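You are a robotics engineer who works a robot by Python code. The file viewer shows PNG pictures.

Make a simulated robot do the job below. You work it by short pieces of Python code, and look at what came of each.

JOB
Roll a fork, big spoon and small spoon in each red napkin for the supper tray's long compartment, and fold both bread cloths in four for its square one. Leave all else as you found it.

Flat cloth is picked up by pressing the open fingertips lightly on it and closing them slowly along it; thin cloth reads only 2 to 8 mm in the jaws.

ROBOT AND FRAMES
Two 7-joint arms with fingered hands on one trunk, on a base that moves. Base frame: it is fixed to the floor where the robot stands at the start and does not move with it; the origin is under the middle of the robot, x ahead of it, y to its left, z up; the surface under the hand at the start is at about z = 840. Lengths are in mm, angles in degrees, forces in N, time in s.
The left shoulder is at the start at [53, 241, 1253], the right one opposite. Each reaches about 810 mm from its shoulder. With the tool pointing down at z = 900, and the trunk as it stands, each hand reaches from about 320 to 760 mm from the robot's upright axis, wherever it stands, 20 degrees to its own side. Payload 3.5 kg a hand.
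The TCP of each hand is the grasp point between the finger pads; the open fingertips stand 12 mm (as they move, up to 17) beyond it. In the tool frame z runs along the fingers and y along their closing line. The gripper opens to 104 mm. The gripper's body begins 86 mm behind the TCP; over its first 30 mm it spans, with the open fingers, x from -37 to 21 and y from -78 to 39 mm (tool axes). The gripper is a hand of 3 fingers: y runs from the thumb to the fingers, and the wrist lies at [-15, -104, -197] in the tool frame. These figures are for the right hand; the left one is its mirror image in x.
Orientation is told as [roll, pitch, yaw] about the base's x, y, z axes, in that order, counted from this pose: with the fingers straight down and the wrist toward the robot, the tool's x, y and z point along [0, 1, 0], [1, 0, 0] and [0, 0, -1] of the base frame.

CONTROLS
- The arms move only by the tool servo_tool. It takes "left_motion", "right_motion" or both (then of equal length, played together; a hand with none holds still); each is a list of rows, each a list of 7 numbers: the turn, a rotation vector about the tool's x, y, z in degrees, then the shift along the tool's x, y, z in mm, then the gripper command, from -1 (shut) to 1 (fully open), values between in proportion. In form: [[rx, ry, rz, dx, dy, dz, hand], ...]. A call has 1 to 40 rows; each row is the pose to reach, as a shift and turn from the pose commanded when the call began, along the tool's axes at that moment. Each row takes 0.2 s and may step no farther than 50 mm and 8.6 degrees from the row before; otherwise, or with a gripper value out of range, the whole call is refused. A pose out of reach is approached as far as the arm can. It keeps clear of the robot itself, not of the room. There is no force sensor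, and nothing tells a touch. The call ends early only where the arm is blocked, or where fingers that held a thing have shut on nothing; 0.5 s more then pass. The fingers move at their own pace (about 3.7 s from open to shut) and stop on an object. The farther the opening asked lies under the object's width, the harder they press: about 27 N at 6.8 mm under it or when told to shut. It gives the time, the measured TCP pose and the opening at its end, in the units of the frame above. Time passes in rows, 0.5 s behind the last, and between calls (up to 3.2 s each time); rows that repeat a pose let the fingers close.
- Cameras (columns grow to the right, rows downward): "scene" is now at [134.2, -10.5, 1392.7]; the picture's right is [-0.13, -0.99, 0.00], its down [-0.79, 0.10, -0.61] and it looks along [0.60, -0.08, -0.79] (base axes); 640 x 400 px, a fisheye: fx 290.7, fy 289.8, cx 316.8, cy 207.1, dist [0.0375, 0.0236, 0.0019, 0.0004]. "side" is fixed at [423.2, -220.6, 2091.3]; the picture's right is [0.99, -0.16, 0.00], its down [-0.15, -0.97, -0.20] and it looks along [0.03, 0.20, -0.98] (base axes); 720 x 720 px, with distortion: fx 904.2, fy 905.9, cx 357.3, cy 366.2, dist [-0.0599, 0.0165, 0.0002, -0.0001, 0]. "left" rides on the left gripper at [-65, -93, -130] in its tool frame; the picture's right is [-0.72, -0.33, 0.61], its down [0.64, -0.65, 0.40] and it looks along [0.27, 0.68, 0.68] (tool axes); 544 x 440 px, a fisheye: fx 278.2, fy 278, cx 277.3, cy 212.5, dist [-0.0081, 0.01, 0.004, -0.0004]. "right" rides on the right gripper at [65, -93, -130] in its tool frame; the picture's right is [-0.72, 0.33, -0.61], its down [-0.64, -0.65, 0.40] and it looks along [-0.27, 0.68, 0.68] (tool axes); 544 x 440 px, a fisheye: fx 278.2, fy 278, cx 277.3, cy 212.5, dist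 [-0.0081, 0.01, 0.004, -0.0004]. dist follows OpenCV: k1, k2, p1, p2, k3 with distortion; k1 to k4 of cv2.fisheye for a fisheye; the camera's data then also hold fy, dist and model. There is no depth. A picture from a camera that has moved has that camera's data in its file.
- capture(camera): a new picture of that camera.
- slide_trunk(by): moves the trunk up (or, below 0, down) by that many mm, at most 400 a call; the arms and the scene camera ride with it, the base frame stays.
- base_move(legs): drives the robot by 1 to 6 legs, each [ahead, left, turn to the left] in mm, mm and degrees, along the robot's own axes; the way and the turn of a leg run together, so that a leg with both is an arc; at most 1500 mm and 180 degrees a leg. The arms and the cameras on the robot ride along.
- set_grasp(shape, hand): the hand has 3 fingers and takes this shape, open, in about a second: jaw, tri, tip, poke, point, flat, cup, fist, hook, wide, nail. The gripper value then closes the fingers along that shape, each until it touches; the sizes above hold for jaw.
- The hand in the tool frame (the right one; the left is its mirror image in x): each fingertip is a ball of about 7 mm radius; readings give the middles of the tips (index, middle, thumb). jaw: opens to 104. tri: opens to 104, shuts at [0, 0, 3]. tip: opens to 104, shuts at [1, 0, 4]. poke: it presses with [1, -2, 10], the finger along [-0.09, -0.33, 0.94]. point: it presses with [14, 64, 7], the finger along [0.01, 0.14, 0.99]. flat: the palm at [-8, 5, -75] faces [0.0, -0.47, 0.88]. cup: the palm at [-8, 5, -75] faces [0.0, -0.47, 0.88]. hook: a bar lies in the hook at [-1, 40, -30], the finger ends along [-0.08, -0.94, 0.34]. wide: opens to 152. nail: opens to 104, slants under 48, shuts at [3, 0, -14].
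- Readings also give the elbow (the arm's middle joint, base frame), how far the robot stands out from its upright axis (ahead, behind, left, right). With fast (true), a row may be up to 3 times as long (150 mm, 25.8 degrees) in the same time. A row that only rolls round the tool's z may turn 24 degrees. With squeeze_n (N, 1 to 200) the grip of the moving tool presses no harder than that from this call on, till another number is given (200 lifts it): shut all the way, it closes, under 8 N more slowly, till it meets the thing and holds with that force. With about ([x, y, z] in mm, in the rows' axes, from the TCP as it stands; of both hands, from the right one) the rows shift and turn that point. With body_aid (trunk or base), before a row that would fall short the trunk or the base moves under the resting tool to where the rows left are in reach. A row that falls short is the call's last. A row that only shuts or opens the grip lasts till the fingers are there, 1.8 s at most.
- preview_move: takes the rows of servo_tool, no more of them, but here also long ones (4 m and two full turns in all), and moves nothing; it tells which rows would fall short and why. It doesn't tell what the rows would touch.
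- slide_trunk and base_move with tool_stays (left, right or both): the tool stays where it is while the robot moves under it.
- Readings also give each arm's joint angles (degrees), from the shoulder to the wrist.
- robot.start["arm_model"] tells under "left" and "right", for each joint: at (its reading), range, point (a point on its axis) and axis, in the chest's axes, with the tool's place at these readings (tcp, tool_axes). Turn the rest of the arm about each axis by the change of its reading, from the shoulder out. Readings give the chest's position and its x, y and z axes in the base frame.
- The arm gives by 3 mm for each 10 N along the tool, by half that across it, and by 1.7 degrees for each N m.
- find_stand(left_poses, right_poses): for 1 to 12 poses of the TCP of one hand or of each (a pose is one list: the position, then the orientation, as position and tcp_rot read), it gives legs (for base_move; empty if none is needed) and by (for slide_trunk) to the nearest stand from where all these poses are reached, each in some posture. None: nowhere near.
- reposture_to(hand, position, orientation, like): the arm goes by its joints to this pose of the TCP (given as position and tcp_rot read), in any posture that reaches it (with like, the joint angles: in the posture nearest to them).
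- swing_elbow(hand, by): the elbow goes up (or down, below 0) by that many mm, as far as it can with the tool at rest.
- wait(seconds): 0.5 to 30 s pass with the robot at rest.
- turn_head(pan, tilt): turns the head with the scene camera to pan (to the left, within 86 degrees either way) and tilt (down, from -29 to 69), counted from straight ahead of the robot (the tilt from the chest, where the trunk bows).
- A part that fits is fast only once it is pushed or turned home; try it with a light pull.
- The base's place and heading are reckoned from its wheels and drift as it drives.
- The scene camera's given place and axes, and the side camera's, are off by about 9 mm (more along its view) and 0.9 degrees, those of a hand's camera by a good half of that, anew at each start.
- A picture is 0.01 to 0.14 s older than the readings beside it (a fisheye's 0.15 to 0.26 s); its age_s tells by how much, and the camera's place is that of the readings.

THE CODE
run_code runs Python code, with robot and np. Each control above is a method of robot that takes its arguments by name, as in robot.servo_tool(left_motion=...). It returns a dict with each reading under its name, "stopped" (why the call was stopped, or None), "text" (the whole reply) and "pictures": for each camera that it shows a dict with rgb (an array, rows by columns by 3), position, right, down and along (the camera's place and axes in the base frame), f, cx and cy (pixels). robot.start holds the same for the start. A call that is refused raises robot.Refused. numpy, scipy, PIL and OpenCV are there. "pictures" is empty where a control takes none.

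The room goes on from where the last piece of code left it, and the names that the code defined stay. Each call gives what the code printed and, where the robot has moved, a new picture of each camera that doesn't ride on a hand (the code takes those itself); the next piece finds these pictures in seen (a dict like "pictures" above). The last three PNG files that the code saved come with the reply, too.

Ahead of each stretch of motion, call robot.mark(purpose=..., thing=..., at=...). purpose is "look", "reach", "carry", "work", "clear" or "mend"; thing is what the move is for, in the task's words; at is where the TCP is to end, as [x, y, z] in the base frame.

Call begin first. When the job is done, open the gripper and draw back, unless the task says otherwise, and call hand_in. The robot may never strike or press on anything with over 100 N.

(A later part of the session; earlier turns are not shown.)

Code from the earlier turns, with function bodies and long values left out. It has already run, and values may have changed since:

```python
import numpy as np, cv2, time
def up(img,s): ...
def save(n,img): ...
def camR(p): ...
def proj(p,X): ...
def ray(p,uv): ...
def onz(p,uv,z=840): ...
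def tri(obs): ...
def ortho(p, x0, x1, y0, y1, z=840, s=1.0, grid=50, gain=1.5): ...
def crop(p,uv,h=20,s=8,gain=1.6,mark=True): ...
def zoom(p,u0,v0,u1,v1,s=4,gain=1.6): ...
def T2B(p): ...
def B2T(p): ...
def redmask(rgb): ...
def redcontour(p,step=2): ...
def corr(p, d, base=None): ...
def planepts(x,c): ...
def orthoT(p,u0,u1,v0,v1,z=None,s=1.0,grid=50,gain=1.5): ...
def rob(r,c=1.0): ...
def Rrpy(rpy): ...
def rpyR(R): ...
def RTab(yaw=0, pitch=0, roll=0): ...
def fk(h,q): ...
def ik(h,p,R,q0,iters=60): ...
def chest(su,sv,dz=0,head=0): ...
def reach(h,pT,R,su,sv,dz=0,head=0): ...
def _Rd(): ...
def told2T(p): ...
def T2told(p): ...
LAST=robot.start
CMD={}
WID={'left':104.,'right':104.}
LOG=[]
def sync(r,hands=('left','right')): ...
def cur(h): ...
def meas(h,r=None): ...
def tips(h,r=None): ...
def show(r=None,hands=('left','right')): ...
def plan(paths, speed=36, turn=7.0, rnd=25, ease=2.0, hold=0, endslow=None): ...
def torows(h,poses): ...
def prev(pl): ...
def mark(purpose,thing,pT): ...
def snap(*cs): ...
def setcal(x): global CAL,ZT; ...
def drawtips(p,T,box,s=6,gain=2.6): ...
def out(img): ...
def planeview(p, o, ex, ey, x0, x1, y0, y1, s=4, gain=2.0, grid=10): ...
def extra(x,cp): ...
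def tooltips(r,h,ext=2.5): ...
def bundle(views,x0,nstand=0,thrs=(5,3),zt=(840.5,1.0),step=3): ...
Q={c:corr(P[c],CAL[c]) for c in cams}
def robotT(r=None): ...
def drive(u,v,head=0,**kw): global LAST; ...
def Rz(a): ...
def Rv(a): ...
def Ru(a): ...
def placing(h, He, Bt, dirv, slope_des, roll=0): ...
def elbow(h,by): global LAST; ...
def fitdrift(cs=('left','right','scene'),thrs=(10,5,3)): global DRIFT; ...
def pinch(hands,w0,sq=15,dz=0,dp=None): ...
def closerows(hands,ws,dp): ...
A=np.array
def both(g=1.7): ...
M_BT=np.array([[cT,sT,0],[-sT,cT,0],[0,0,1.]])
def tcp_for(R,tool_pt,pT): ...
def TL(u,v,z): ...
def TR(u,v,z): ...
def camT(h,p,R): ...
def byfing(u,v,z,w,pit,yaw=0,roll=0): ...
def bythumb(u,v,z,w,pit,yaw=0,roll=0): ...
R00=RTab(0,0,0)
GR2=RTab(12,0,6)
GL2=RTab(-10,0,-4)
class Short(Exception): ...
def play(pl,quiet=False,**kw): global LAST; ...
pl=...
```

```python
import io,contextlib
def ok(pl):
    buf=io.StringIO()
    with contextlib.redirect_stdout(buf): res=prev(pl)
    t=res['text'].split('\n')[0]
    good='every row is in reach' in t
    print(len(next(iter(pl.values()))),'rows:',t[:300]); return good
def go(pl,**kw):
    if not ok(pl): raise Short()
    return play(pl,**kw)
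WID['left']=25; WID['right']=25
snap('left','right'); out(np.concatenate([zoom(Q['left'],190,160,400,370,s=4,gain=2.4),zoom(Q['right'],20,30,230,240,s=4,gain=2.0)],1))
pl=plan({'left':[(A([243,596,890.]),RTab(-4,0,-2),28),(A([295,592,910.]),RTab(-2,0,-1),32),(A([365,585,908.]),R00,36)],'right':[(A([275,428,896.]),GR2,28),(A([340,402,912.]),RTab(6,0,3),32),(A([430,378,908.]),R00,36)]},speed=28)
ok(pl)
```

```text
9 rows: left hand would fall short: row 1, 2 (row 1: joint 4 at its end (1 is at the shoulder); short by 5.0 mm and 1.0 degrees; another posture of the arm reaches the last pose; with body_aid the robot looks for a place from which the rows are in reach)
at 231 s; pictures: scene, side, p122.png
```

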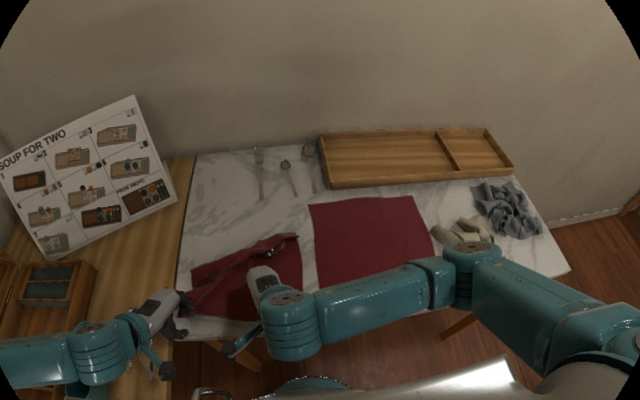

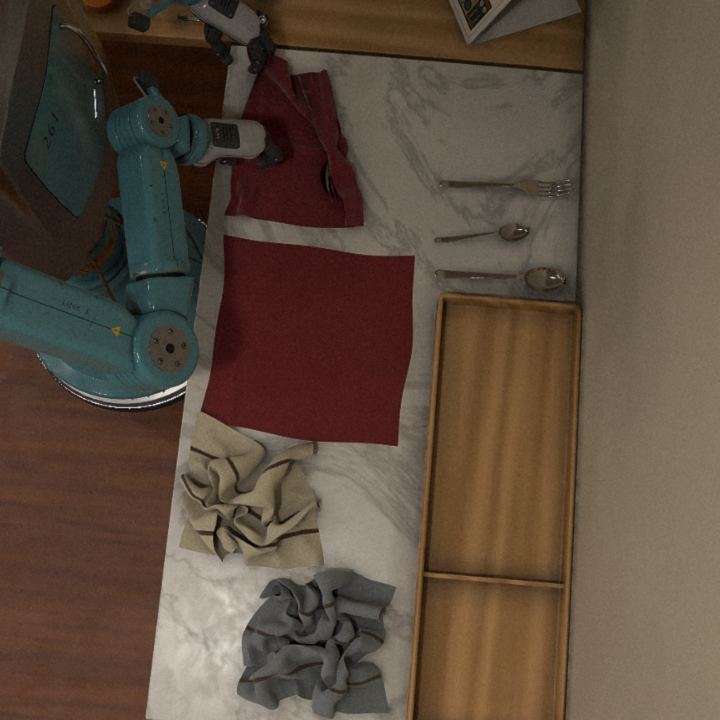

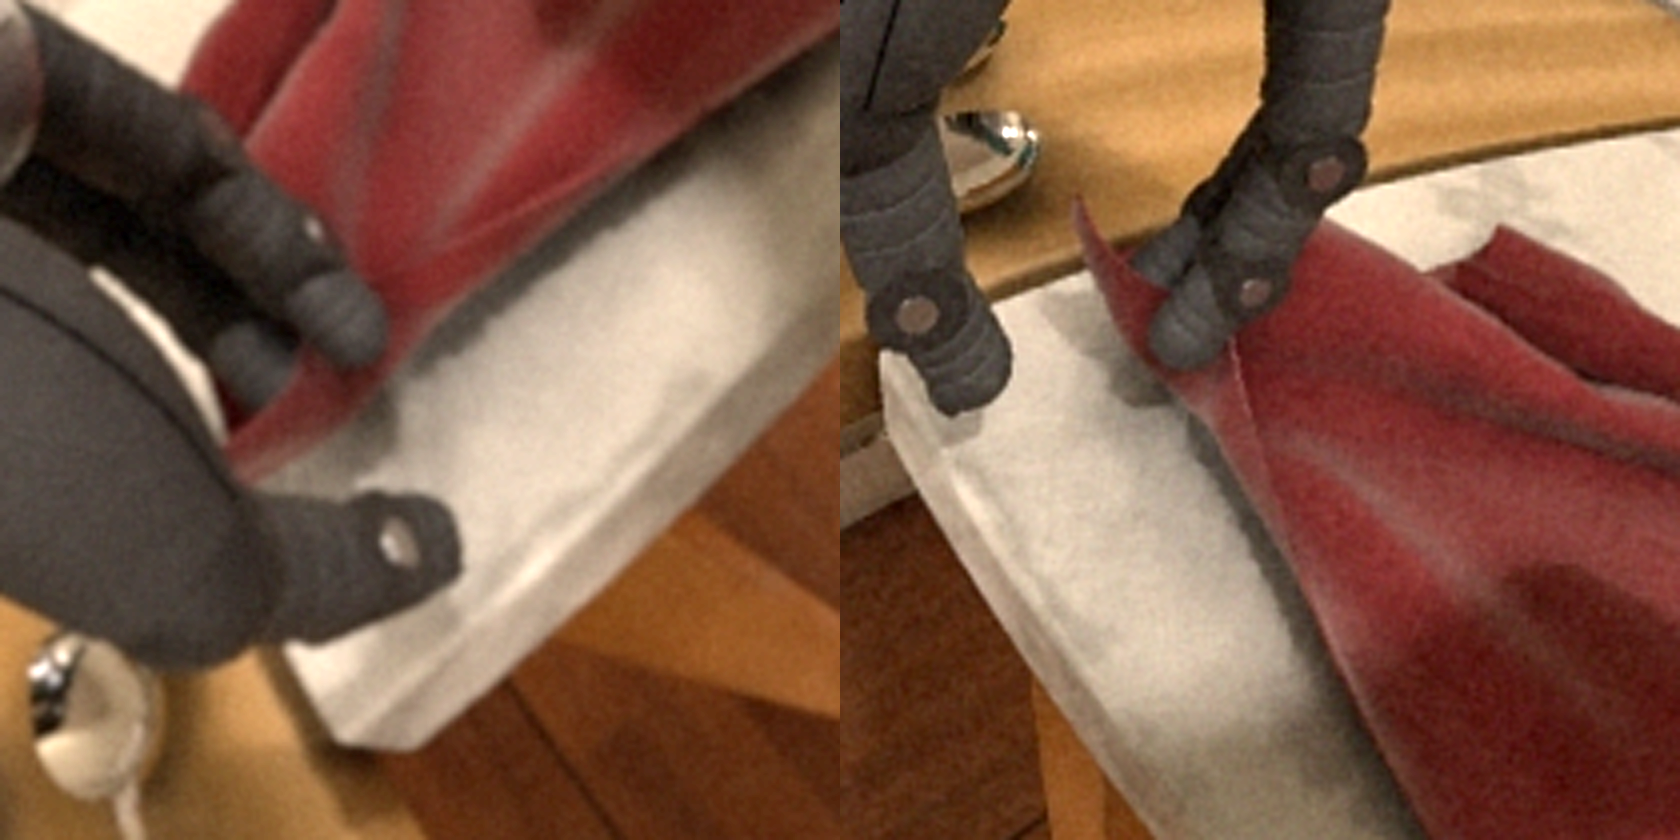

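```python
pl=plan({'left':[(A([228,596,876.]),RTab(-10,9,-4),25),(A([222,606,890.]),RTab(-10,20,-4),28),(A([222,612,905.]),RTab(-10,27,-4),30)]},speed=12)
r=go(pl)
snap('left','right'); both()
```

```text
7 rows: every row is in reach
left T [222.5 612.  904.3] err [ 0.5  0.  -0.7] rot err 0.5 w 27.9 tips [[-5.7, 21.7, 3.8], [11.0, 22.5, 4.3], [-0.6, -22.3, 3.2]] q [50, 72, -73, 136, 58, -69, 57] elbow [  80.  897. 1174.]
t 232.5
at 233 s; pictures: scene, side, p123.png
```

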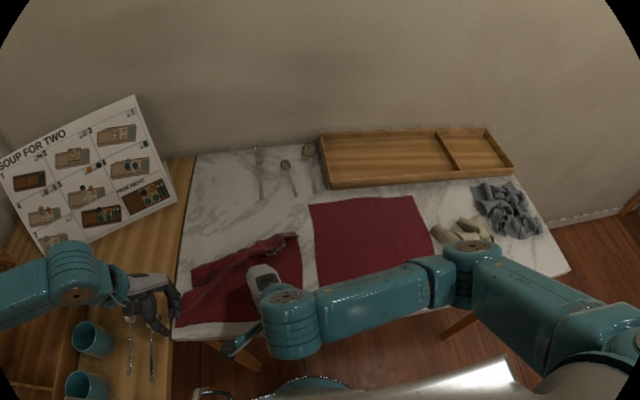

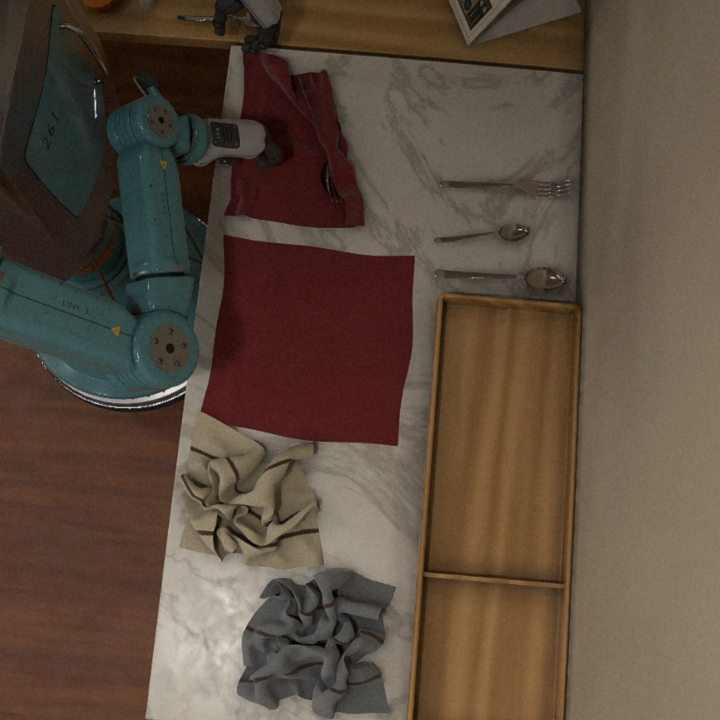

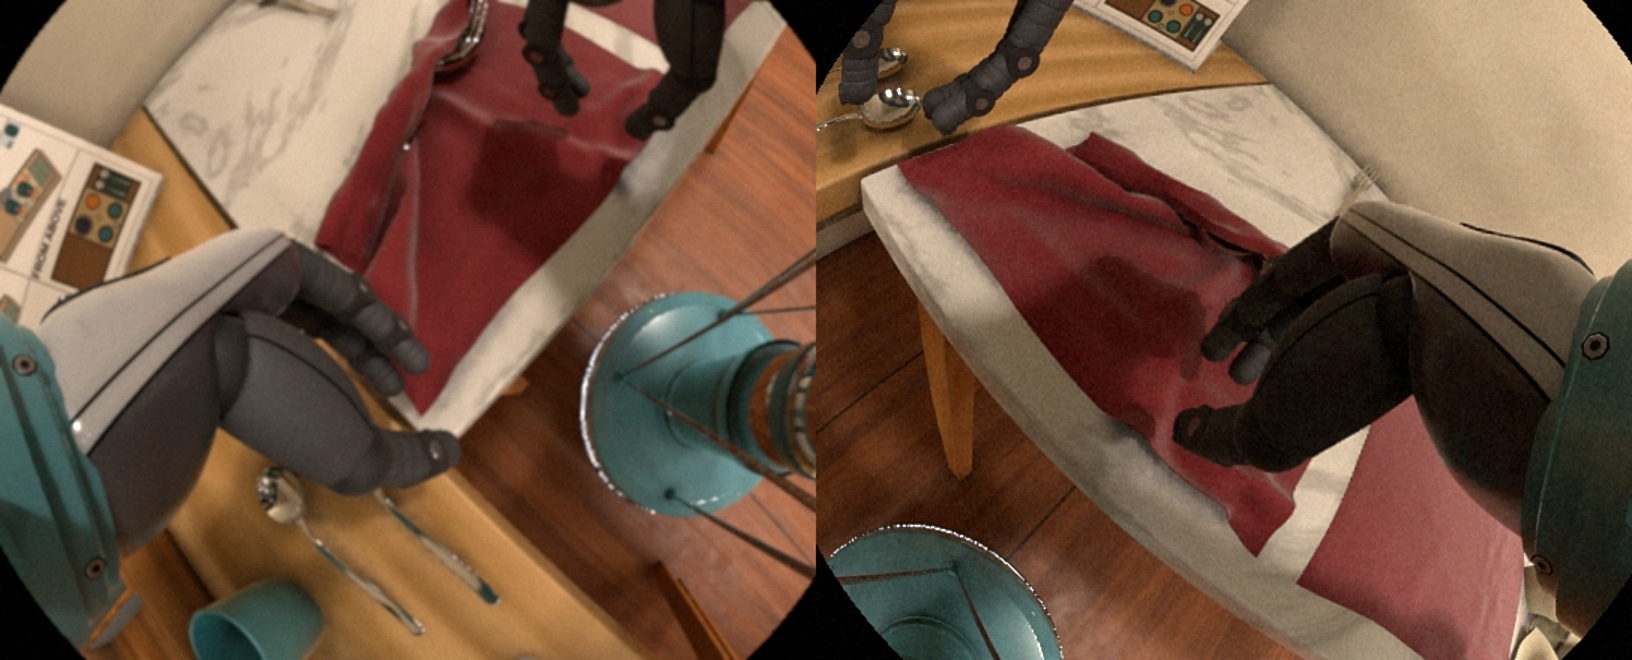

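```python
pl=plan({'left':[(A([290,600,912.]),RTab(-5,14,-2),33),(A([355,588,905.]),R00,36)],'right':[(A([335,404,912.]),RTab(6,0,3),32),(A([425,376,905.]),R00,36)]},speed=28)
r=go(pl)
snap('left','right','side','scene'); both()
out(np.concatenate([orthoT(Q['left'],290,470,320,620,z=846,s=3.2,grid=20,gain=2.4),orthoT(Q['right'],290,470,320,620,z=846,s=3.2,grid=20,gain=2.2)],1))
out(np.concatenate([zoom(Q['left'],250,90,510,350,s=3.6,gain=2.8),zoom(Q['right'],80,160,340,420,s=3.6,gain=2.4)],1))
```

```text
9 rows: every row is in reach
left T [354.7 587.7 905.1] err [-0.3 -0.3  0.1] rot err 0.2 w 34.4 tips [[-5.4, 23.5, 3.9], [12.1, 25.8, 3.8], [0.1, -26.0, 2.9]] q [51, 56, -74, 129, 23, -76, 75] elbow [ 130.  855. 1127.]
right T [425.2 375.4 904.7] err [ 0.2 -0.6 -0.3] rot err 0.5 w 34.4 tips [[6.1, 24.7, 3.8], [-10.8, 24.1, 3.5], [-1.3, -25.5, 3.0]] q [61, 14, -78, 96, 22, -88, 76] elbow [ 239.   95. 1090.]
t 234.8
at 235 s; pictures: scene, side, p124.png, p125.png, p126.png
```

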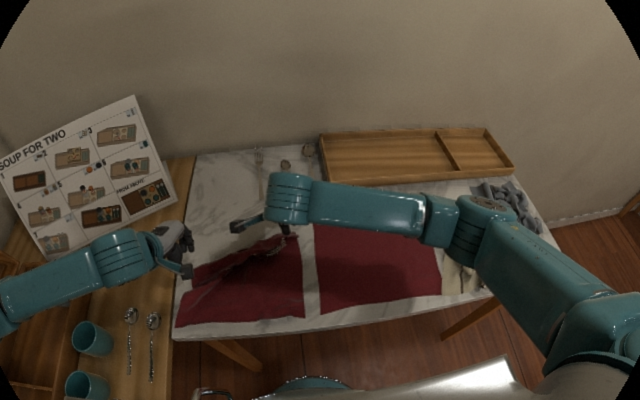

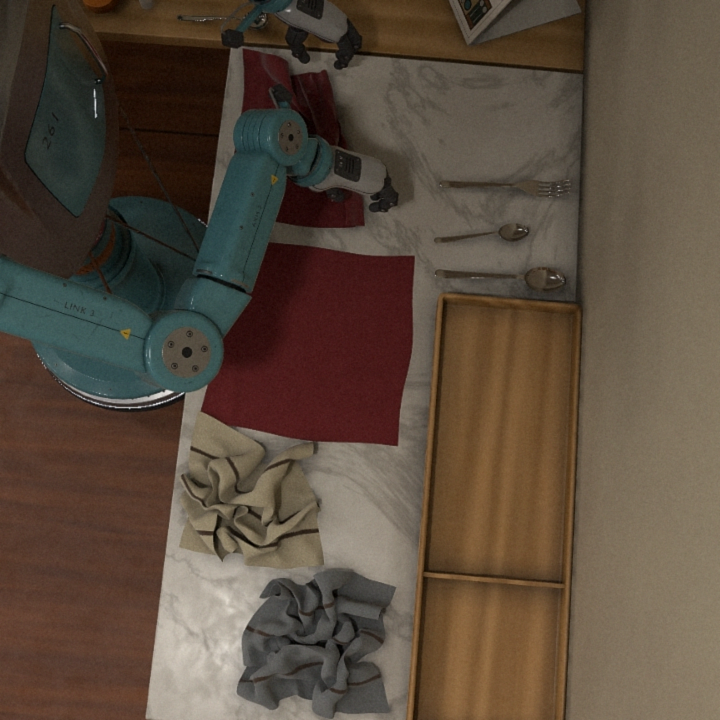

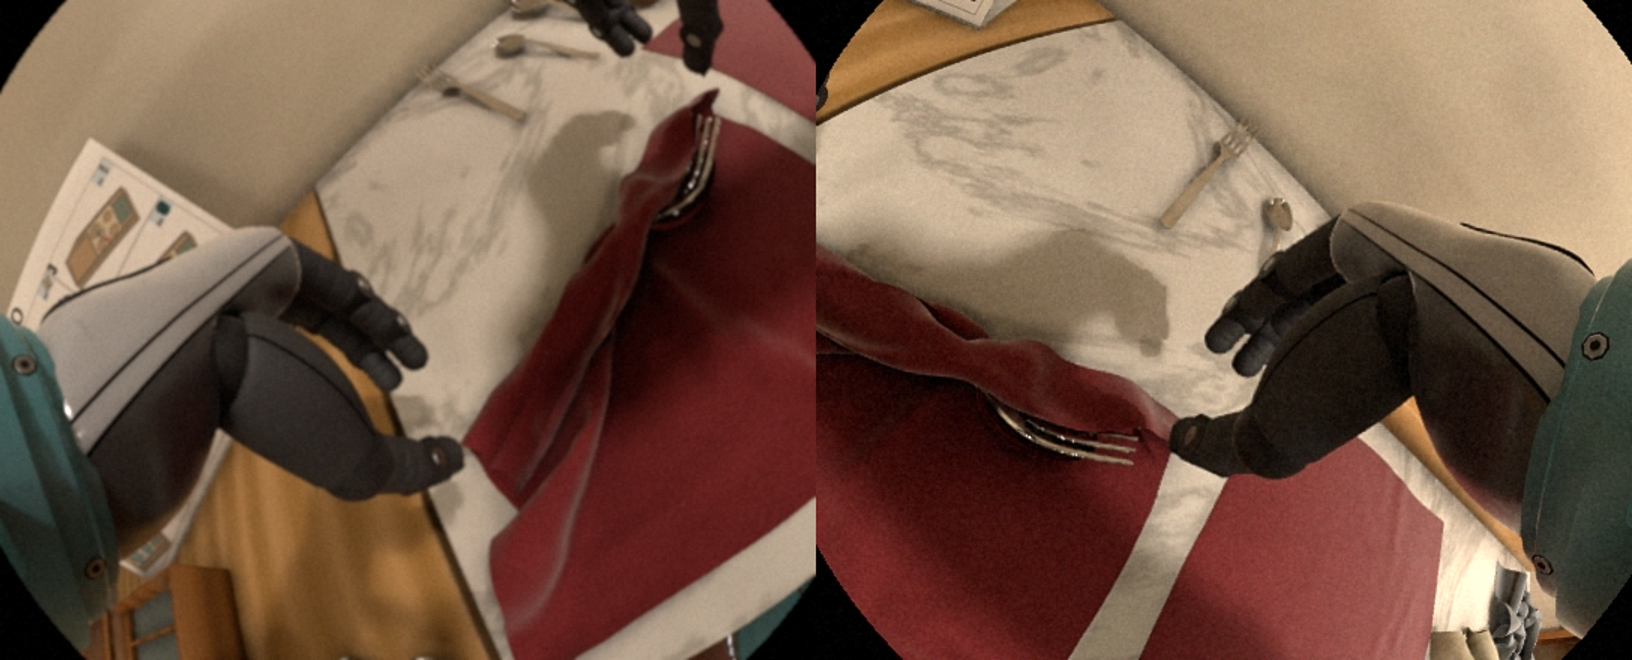

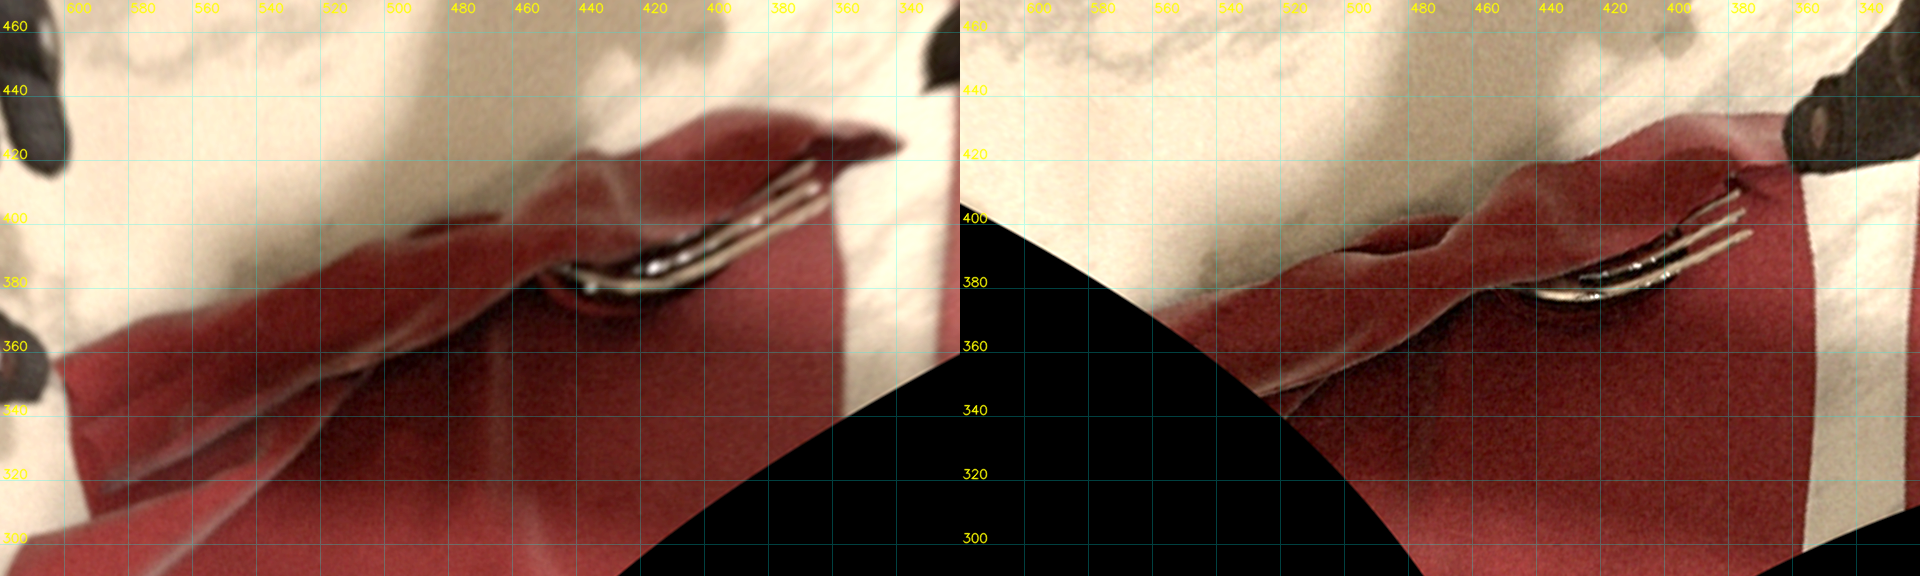

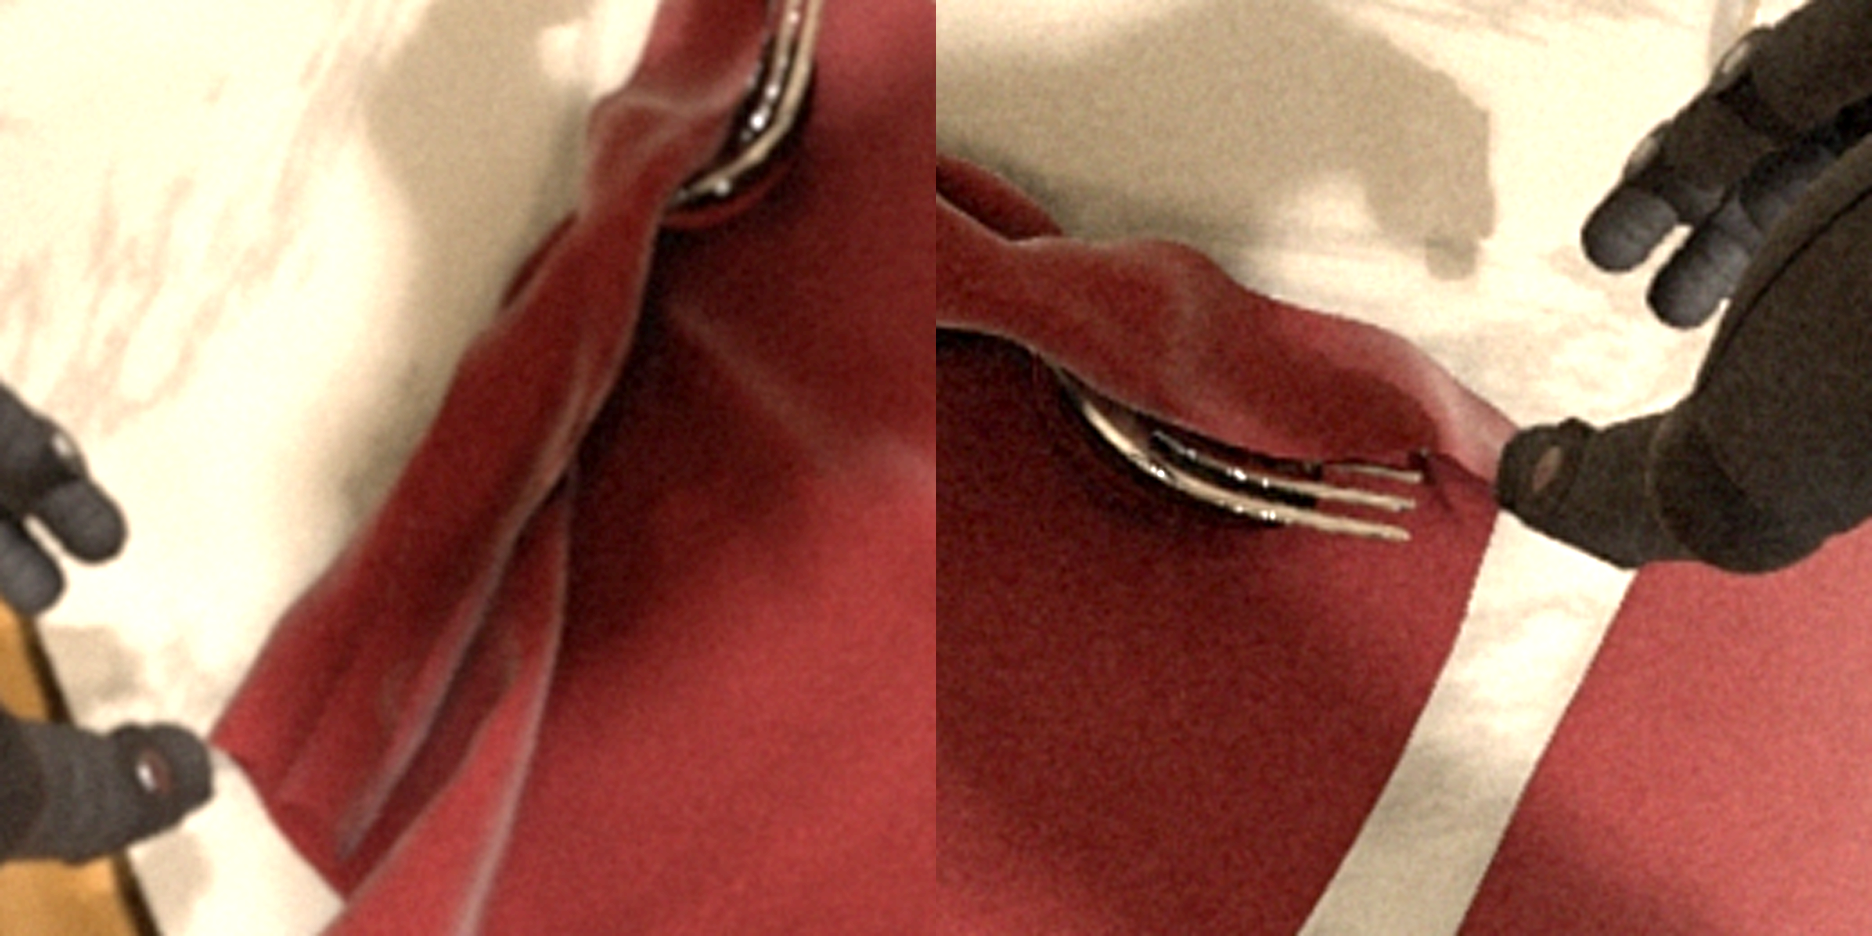

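```python
mark('mend','red napkin',(416,367,858))
pl=plan({'right':[(A([418,368,885.]),R00,36),(A([417,367,868.]),R00,36)]},speed=14)
pl['right']+=[(A([417,367,z]),R00,36) for z in (862,858.5)]
pl['right']+=[(A([u,367,858.5]),R00,w) for u,w in [(417,30),(417,24),(416.5,18),(416,12),(416,0),(416,0)]]
r=go(pl,squeeze_n=20)
snap('left','right'); a=np.concatenate([zoom(Q['left'],380,10,540,170,s=5,gain=2.8),zoom(Q['right'],170,190,330,350,s=5,gain=2.4)],1); out(a)
pl=plan({'right':[(A([419,368,880.]),R00,0),(A([424,370,903.]),R00,0)]},speed=9)
r=go(pl,squeeze_n=20)
snap('left','right'); both()
```

```text
13 rows: every row is in reach
right T [416.3 366.3 858.2] err [ 0.3 -0.7 -0.3] rot err 0.6 w 0.0 tips [[5.5, 2.8, 4.8], [-10.5, 0.3, 3.9], [-0.9, -6.4, 3.8]] q [56, 15, -80, 94, 17, -83, 78] elbow [ 223.   87. 1069.]
t 239.9
8 rows: every row is in reach
right T [424.4 369.6 901.9] err [ 0.4 -0.4 -1.1] rot err 0.5 w 0.0 tips [[6.2, 3.4, 4.2], [-11.5, 1.7, 3.7], [-0.9, -6.4, 3.8]] q [61, 15, -78, 97, 22, -88, 76] elbow [ 237.   89. 1088.]
t 241.8
at 242 s; pictures: scene, side, p127.png, p128.png
```

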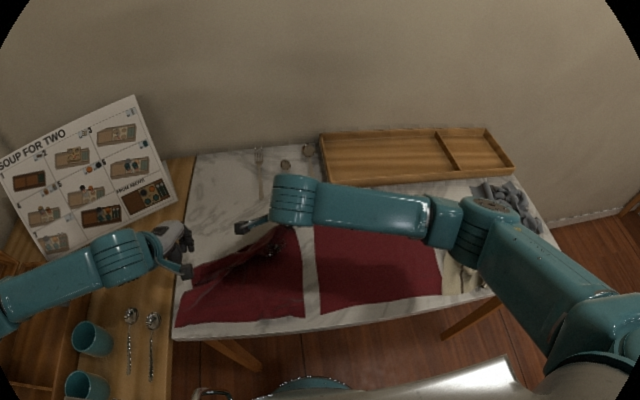

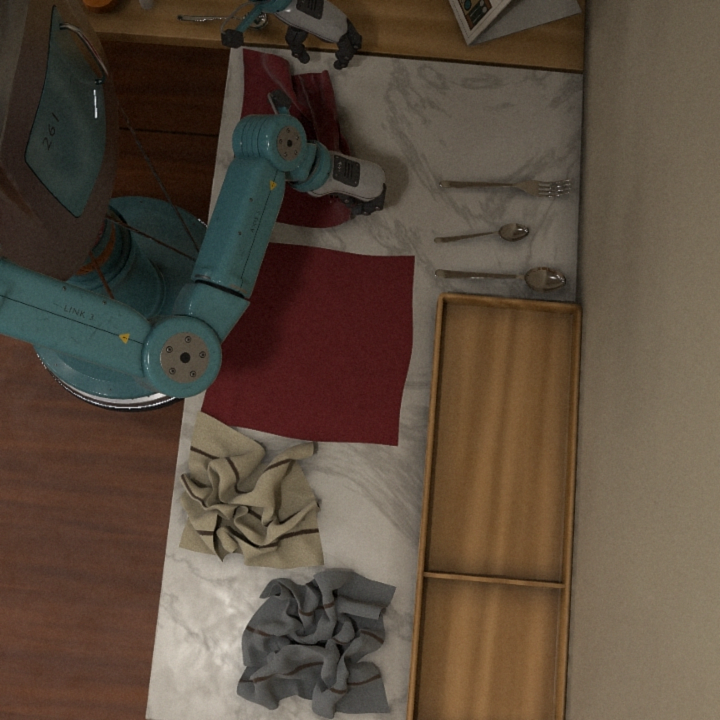

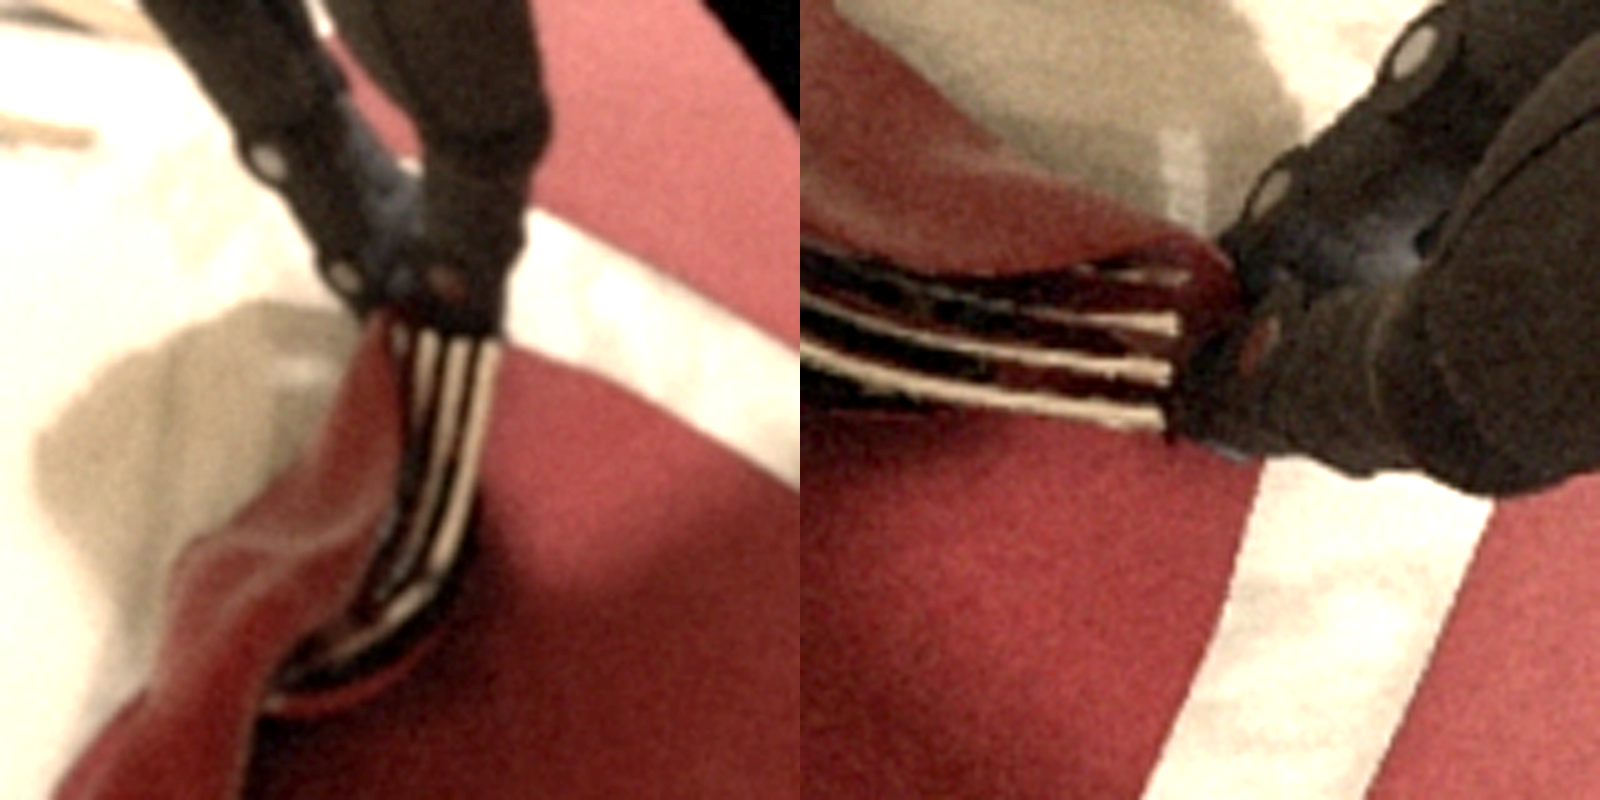

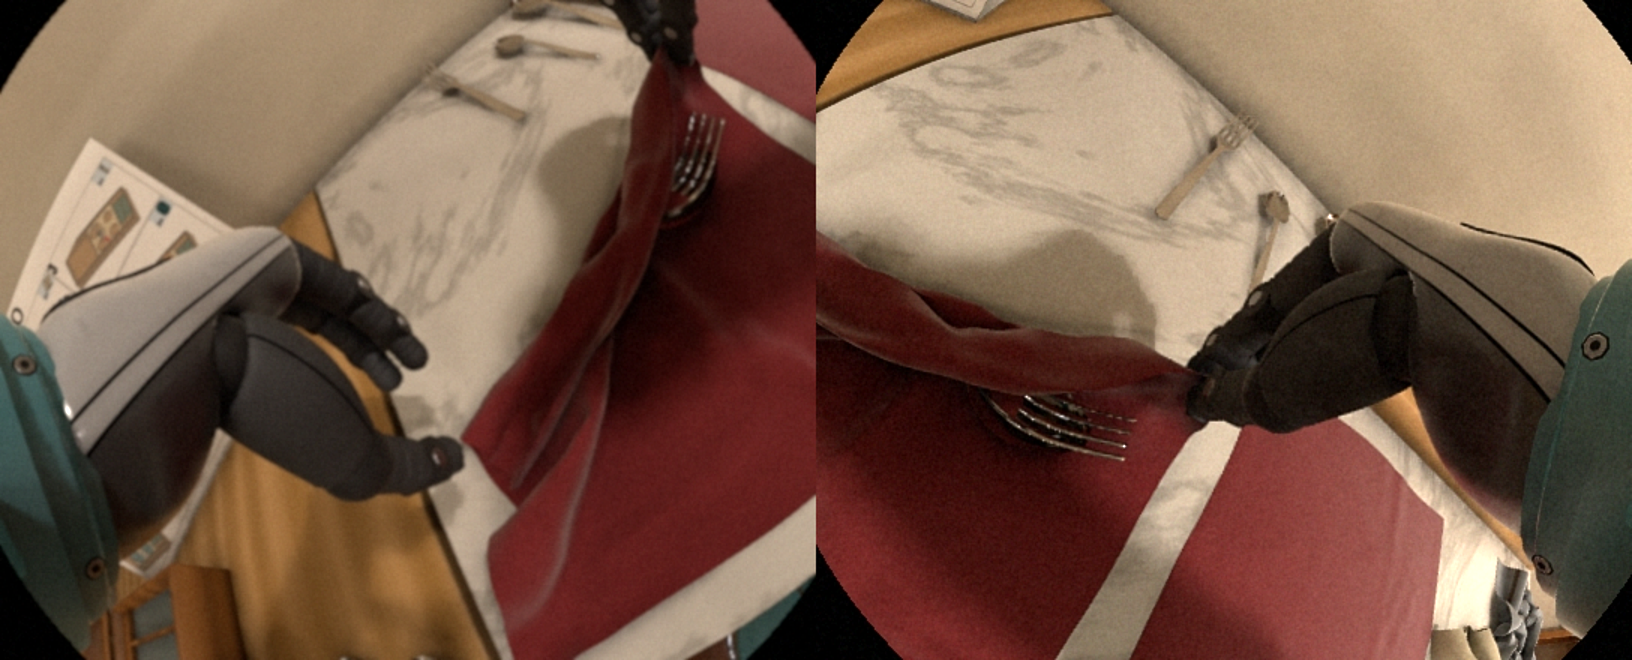

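```python
pl=plan({'right':[(A([440,372,897.]),R00,0),(A([456,374,880.]),R00,0)],'left':[(A([355,586,903.]),R00,36),(A([355,584,900.]),R00,36)]},speed=9)
r=go({'right':pl['right']},squeeze_n=20)
snap('left','right','side'); both()
out(np.concatenate([orthoT(Q['left'],290,480,320,620,z=846,s=3.2,grid=20,gain=2.4),orthoT(Q['side'],290,480,320,620,z=846,s=3.2,grid=20,gain=2.2)],1))
```

```text
7 rows: every row is in reach
right T [456.3 373.3 879. ] err [ 0.3 -0.7 -1. ] rot err 0.5 w 0.0 tips [[6.2, 3.4, 4.2], [-11.5, 1.7, 3.7], [-0.9, -6.4, 3.8]] q [61, 12, -78, 86, 21, -80, 73] elbow [ 238.  104. 1086.]
t 243.6
at 244 s; pictures: scene, side, p129.png, p130.png
```

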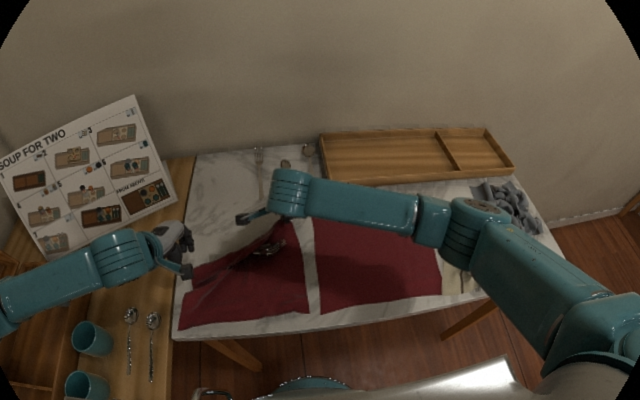

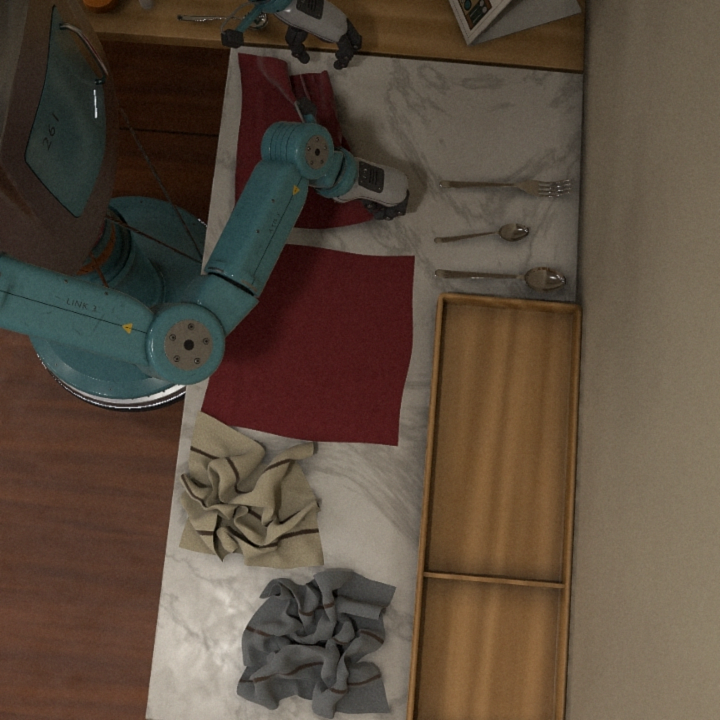

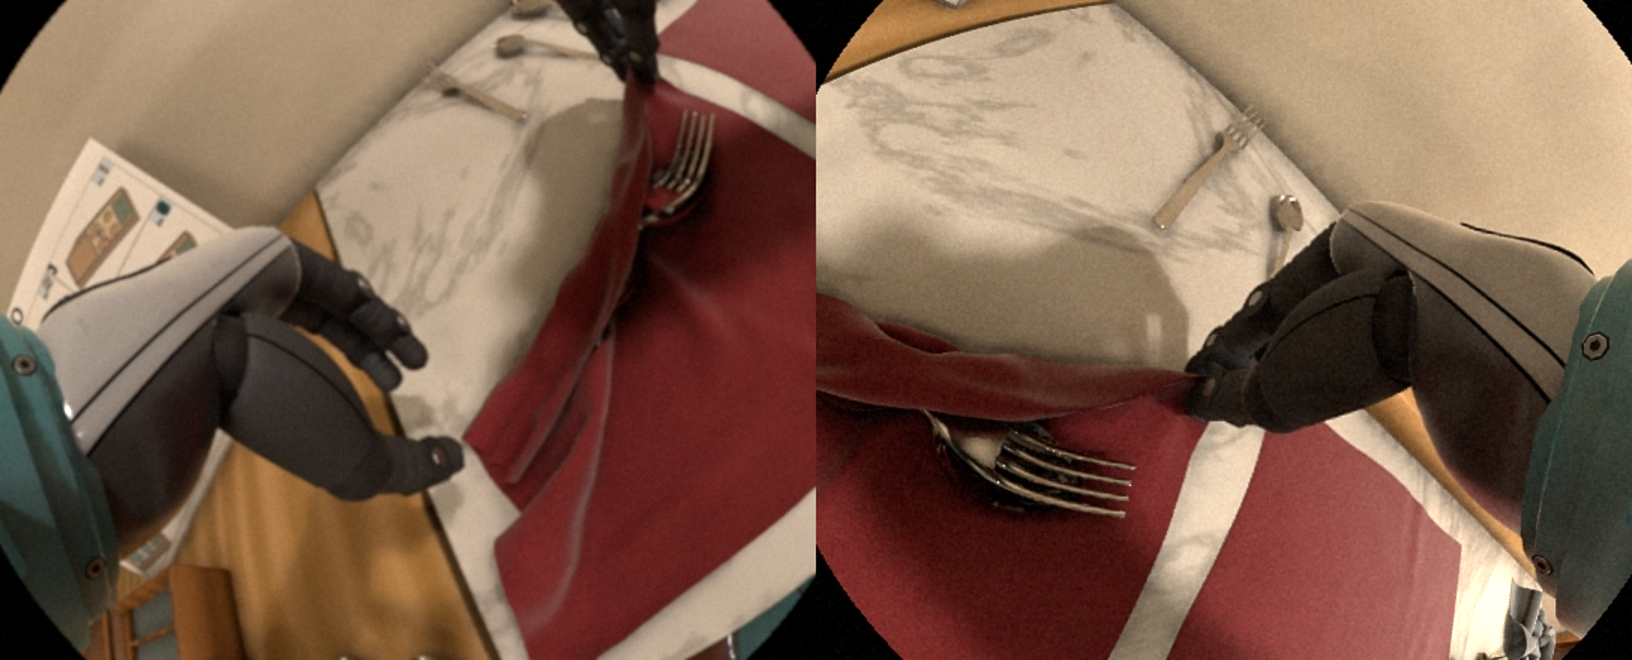

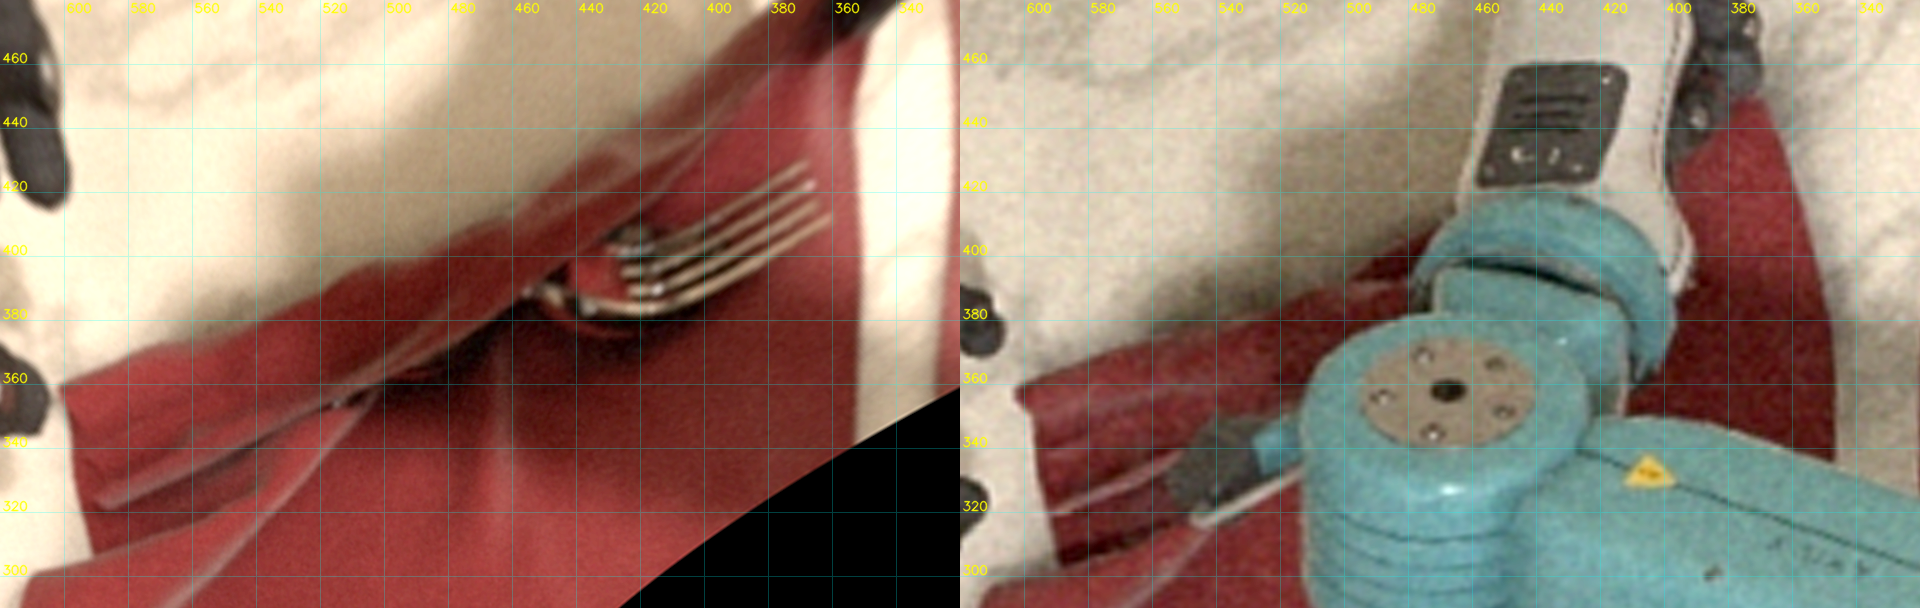

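```python
RY=RTab(12,1,0)
yv=M_BT@RY[:,1]; yv[2]=0
mark('mend','red napkin',(318,580,854))
pl=plan({'left':[(A([332,583,882.]),RTab(10,1,0),30),(A([329,582,866.]),RY,30)]},speed=14)
pl['left']+=[(A([329,582,z]),RY,30) for z in (860,856,854)]
r=go(pl,squeeze_n=20); print(tips('left'))
snap('left'); a=zoom(Q['left'],190,160,400,370,s=4,gain=2.6)
r=play({'left':[(A([329,582,853.8])-yv*d,RY,w) for d,w in [(2,26),(4,22),(6,18),(8,14),(10,7),(11,0),(11,0)]]},squeeze_n=20)
snap('left'); out(np.concatenate([a,zoom(Q['left'],190,160,400,370,s=4,gain=2.6)],1))
```

```text
9 rows: every row is in reach
left T [329.  581.8 854.9] err [-0.  -0.2  0.9] rot err 0.3 w 31.0 tips [[-6.1, 22.3, 3.9], [11.1, 22.0, 3.2], [0.4, -23.2, 2.5]] q [44, 51, -77, 126, 12, -84, 89] elbow [ 127.  835. 1092.]
t 245.9
[[351.99650081 580.47566969 850.66085909]
 [348.10236125 597.23277505 851.33546791]
 [306.17218158 577.2868667  852.76402394]]
left T [318.9 579.5 854.2] err [ 0.7 -0.2  0.4] rot err 0.3 w 13.3 tips [[-5.9, 9.5, 2.1], [11.7, 11.7, 2.4], [-1.2, -5.8, -0.2]] q [44, 51, -78, 128, 11, -85, 90] elbow [ 124.  835. 1089.]
t 247.5
at 248 s; pictures: scene, side, p131.png
```

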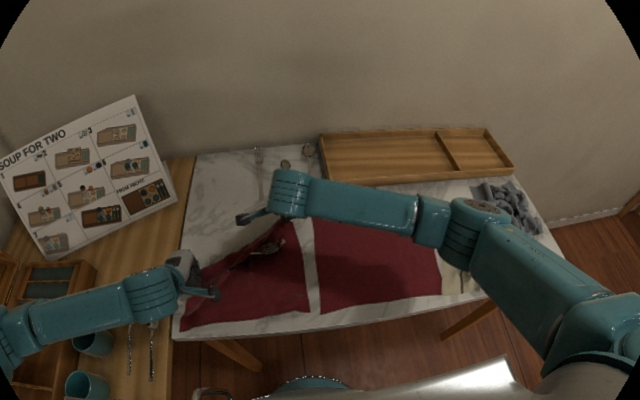

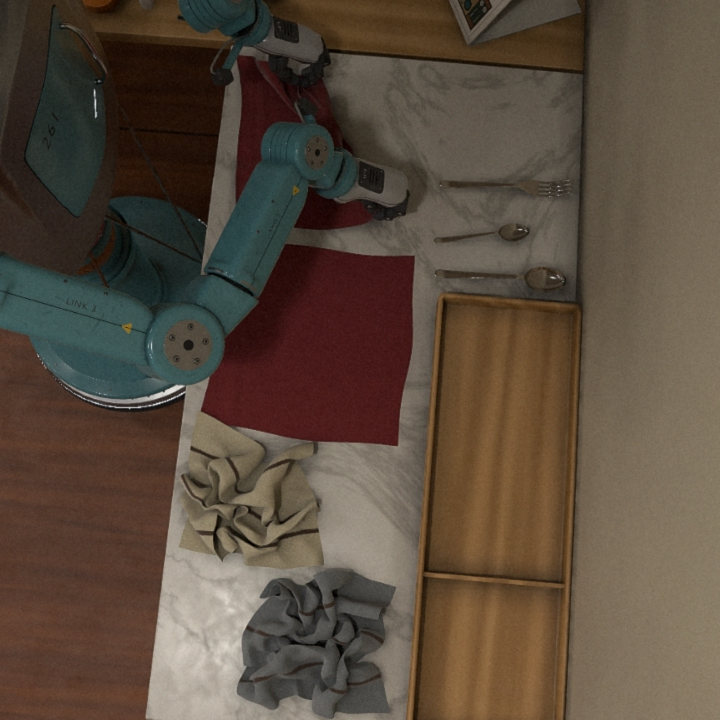

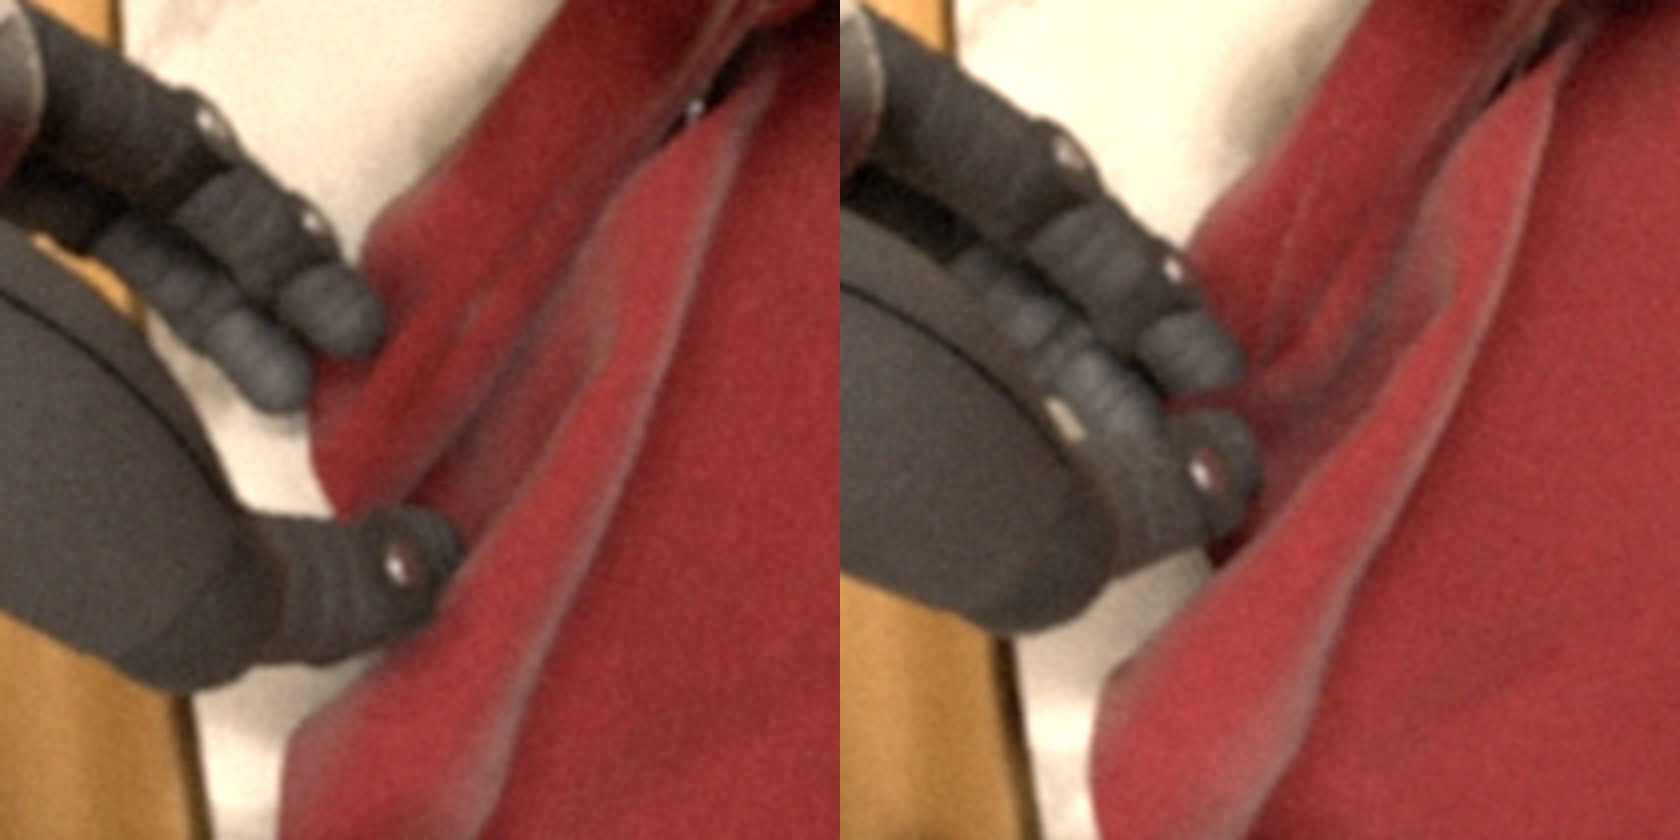

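```python
r=play({'left':[(A(p),RY,0) for p in [(318.5,579.7,857),(320,580,862),(323,581,868),(327,582,874),(332,583,880)]]},squeeze_n=20)
snap('left','right','side','scene'); both()
out(np.concatenate([zoom(Q['left'],190,100,450,360,s=3.6,gain=2.8),zoom(Q['scene'],160,210,290,340,s=7.2,gain=2.4)],1))
```

```text
left T [331.4 582.3 880.1] err [-0.6 -0.7  0.1] rot err 0.3 w 12.4 tips [[-5.9, 9.5, 2.1], [11.3, 9.6, 2.3], [-0.9, -5.0, 0.8]] q [46, 52, -75, 129, 16, -87, 87] elbow [ 131.  838. 1099.]
t 248.8
at 249 s; pictures: scene, side, p132.png, p133.png
```

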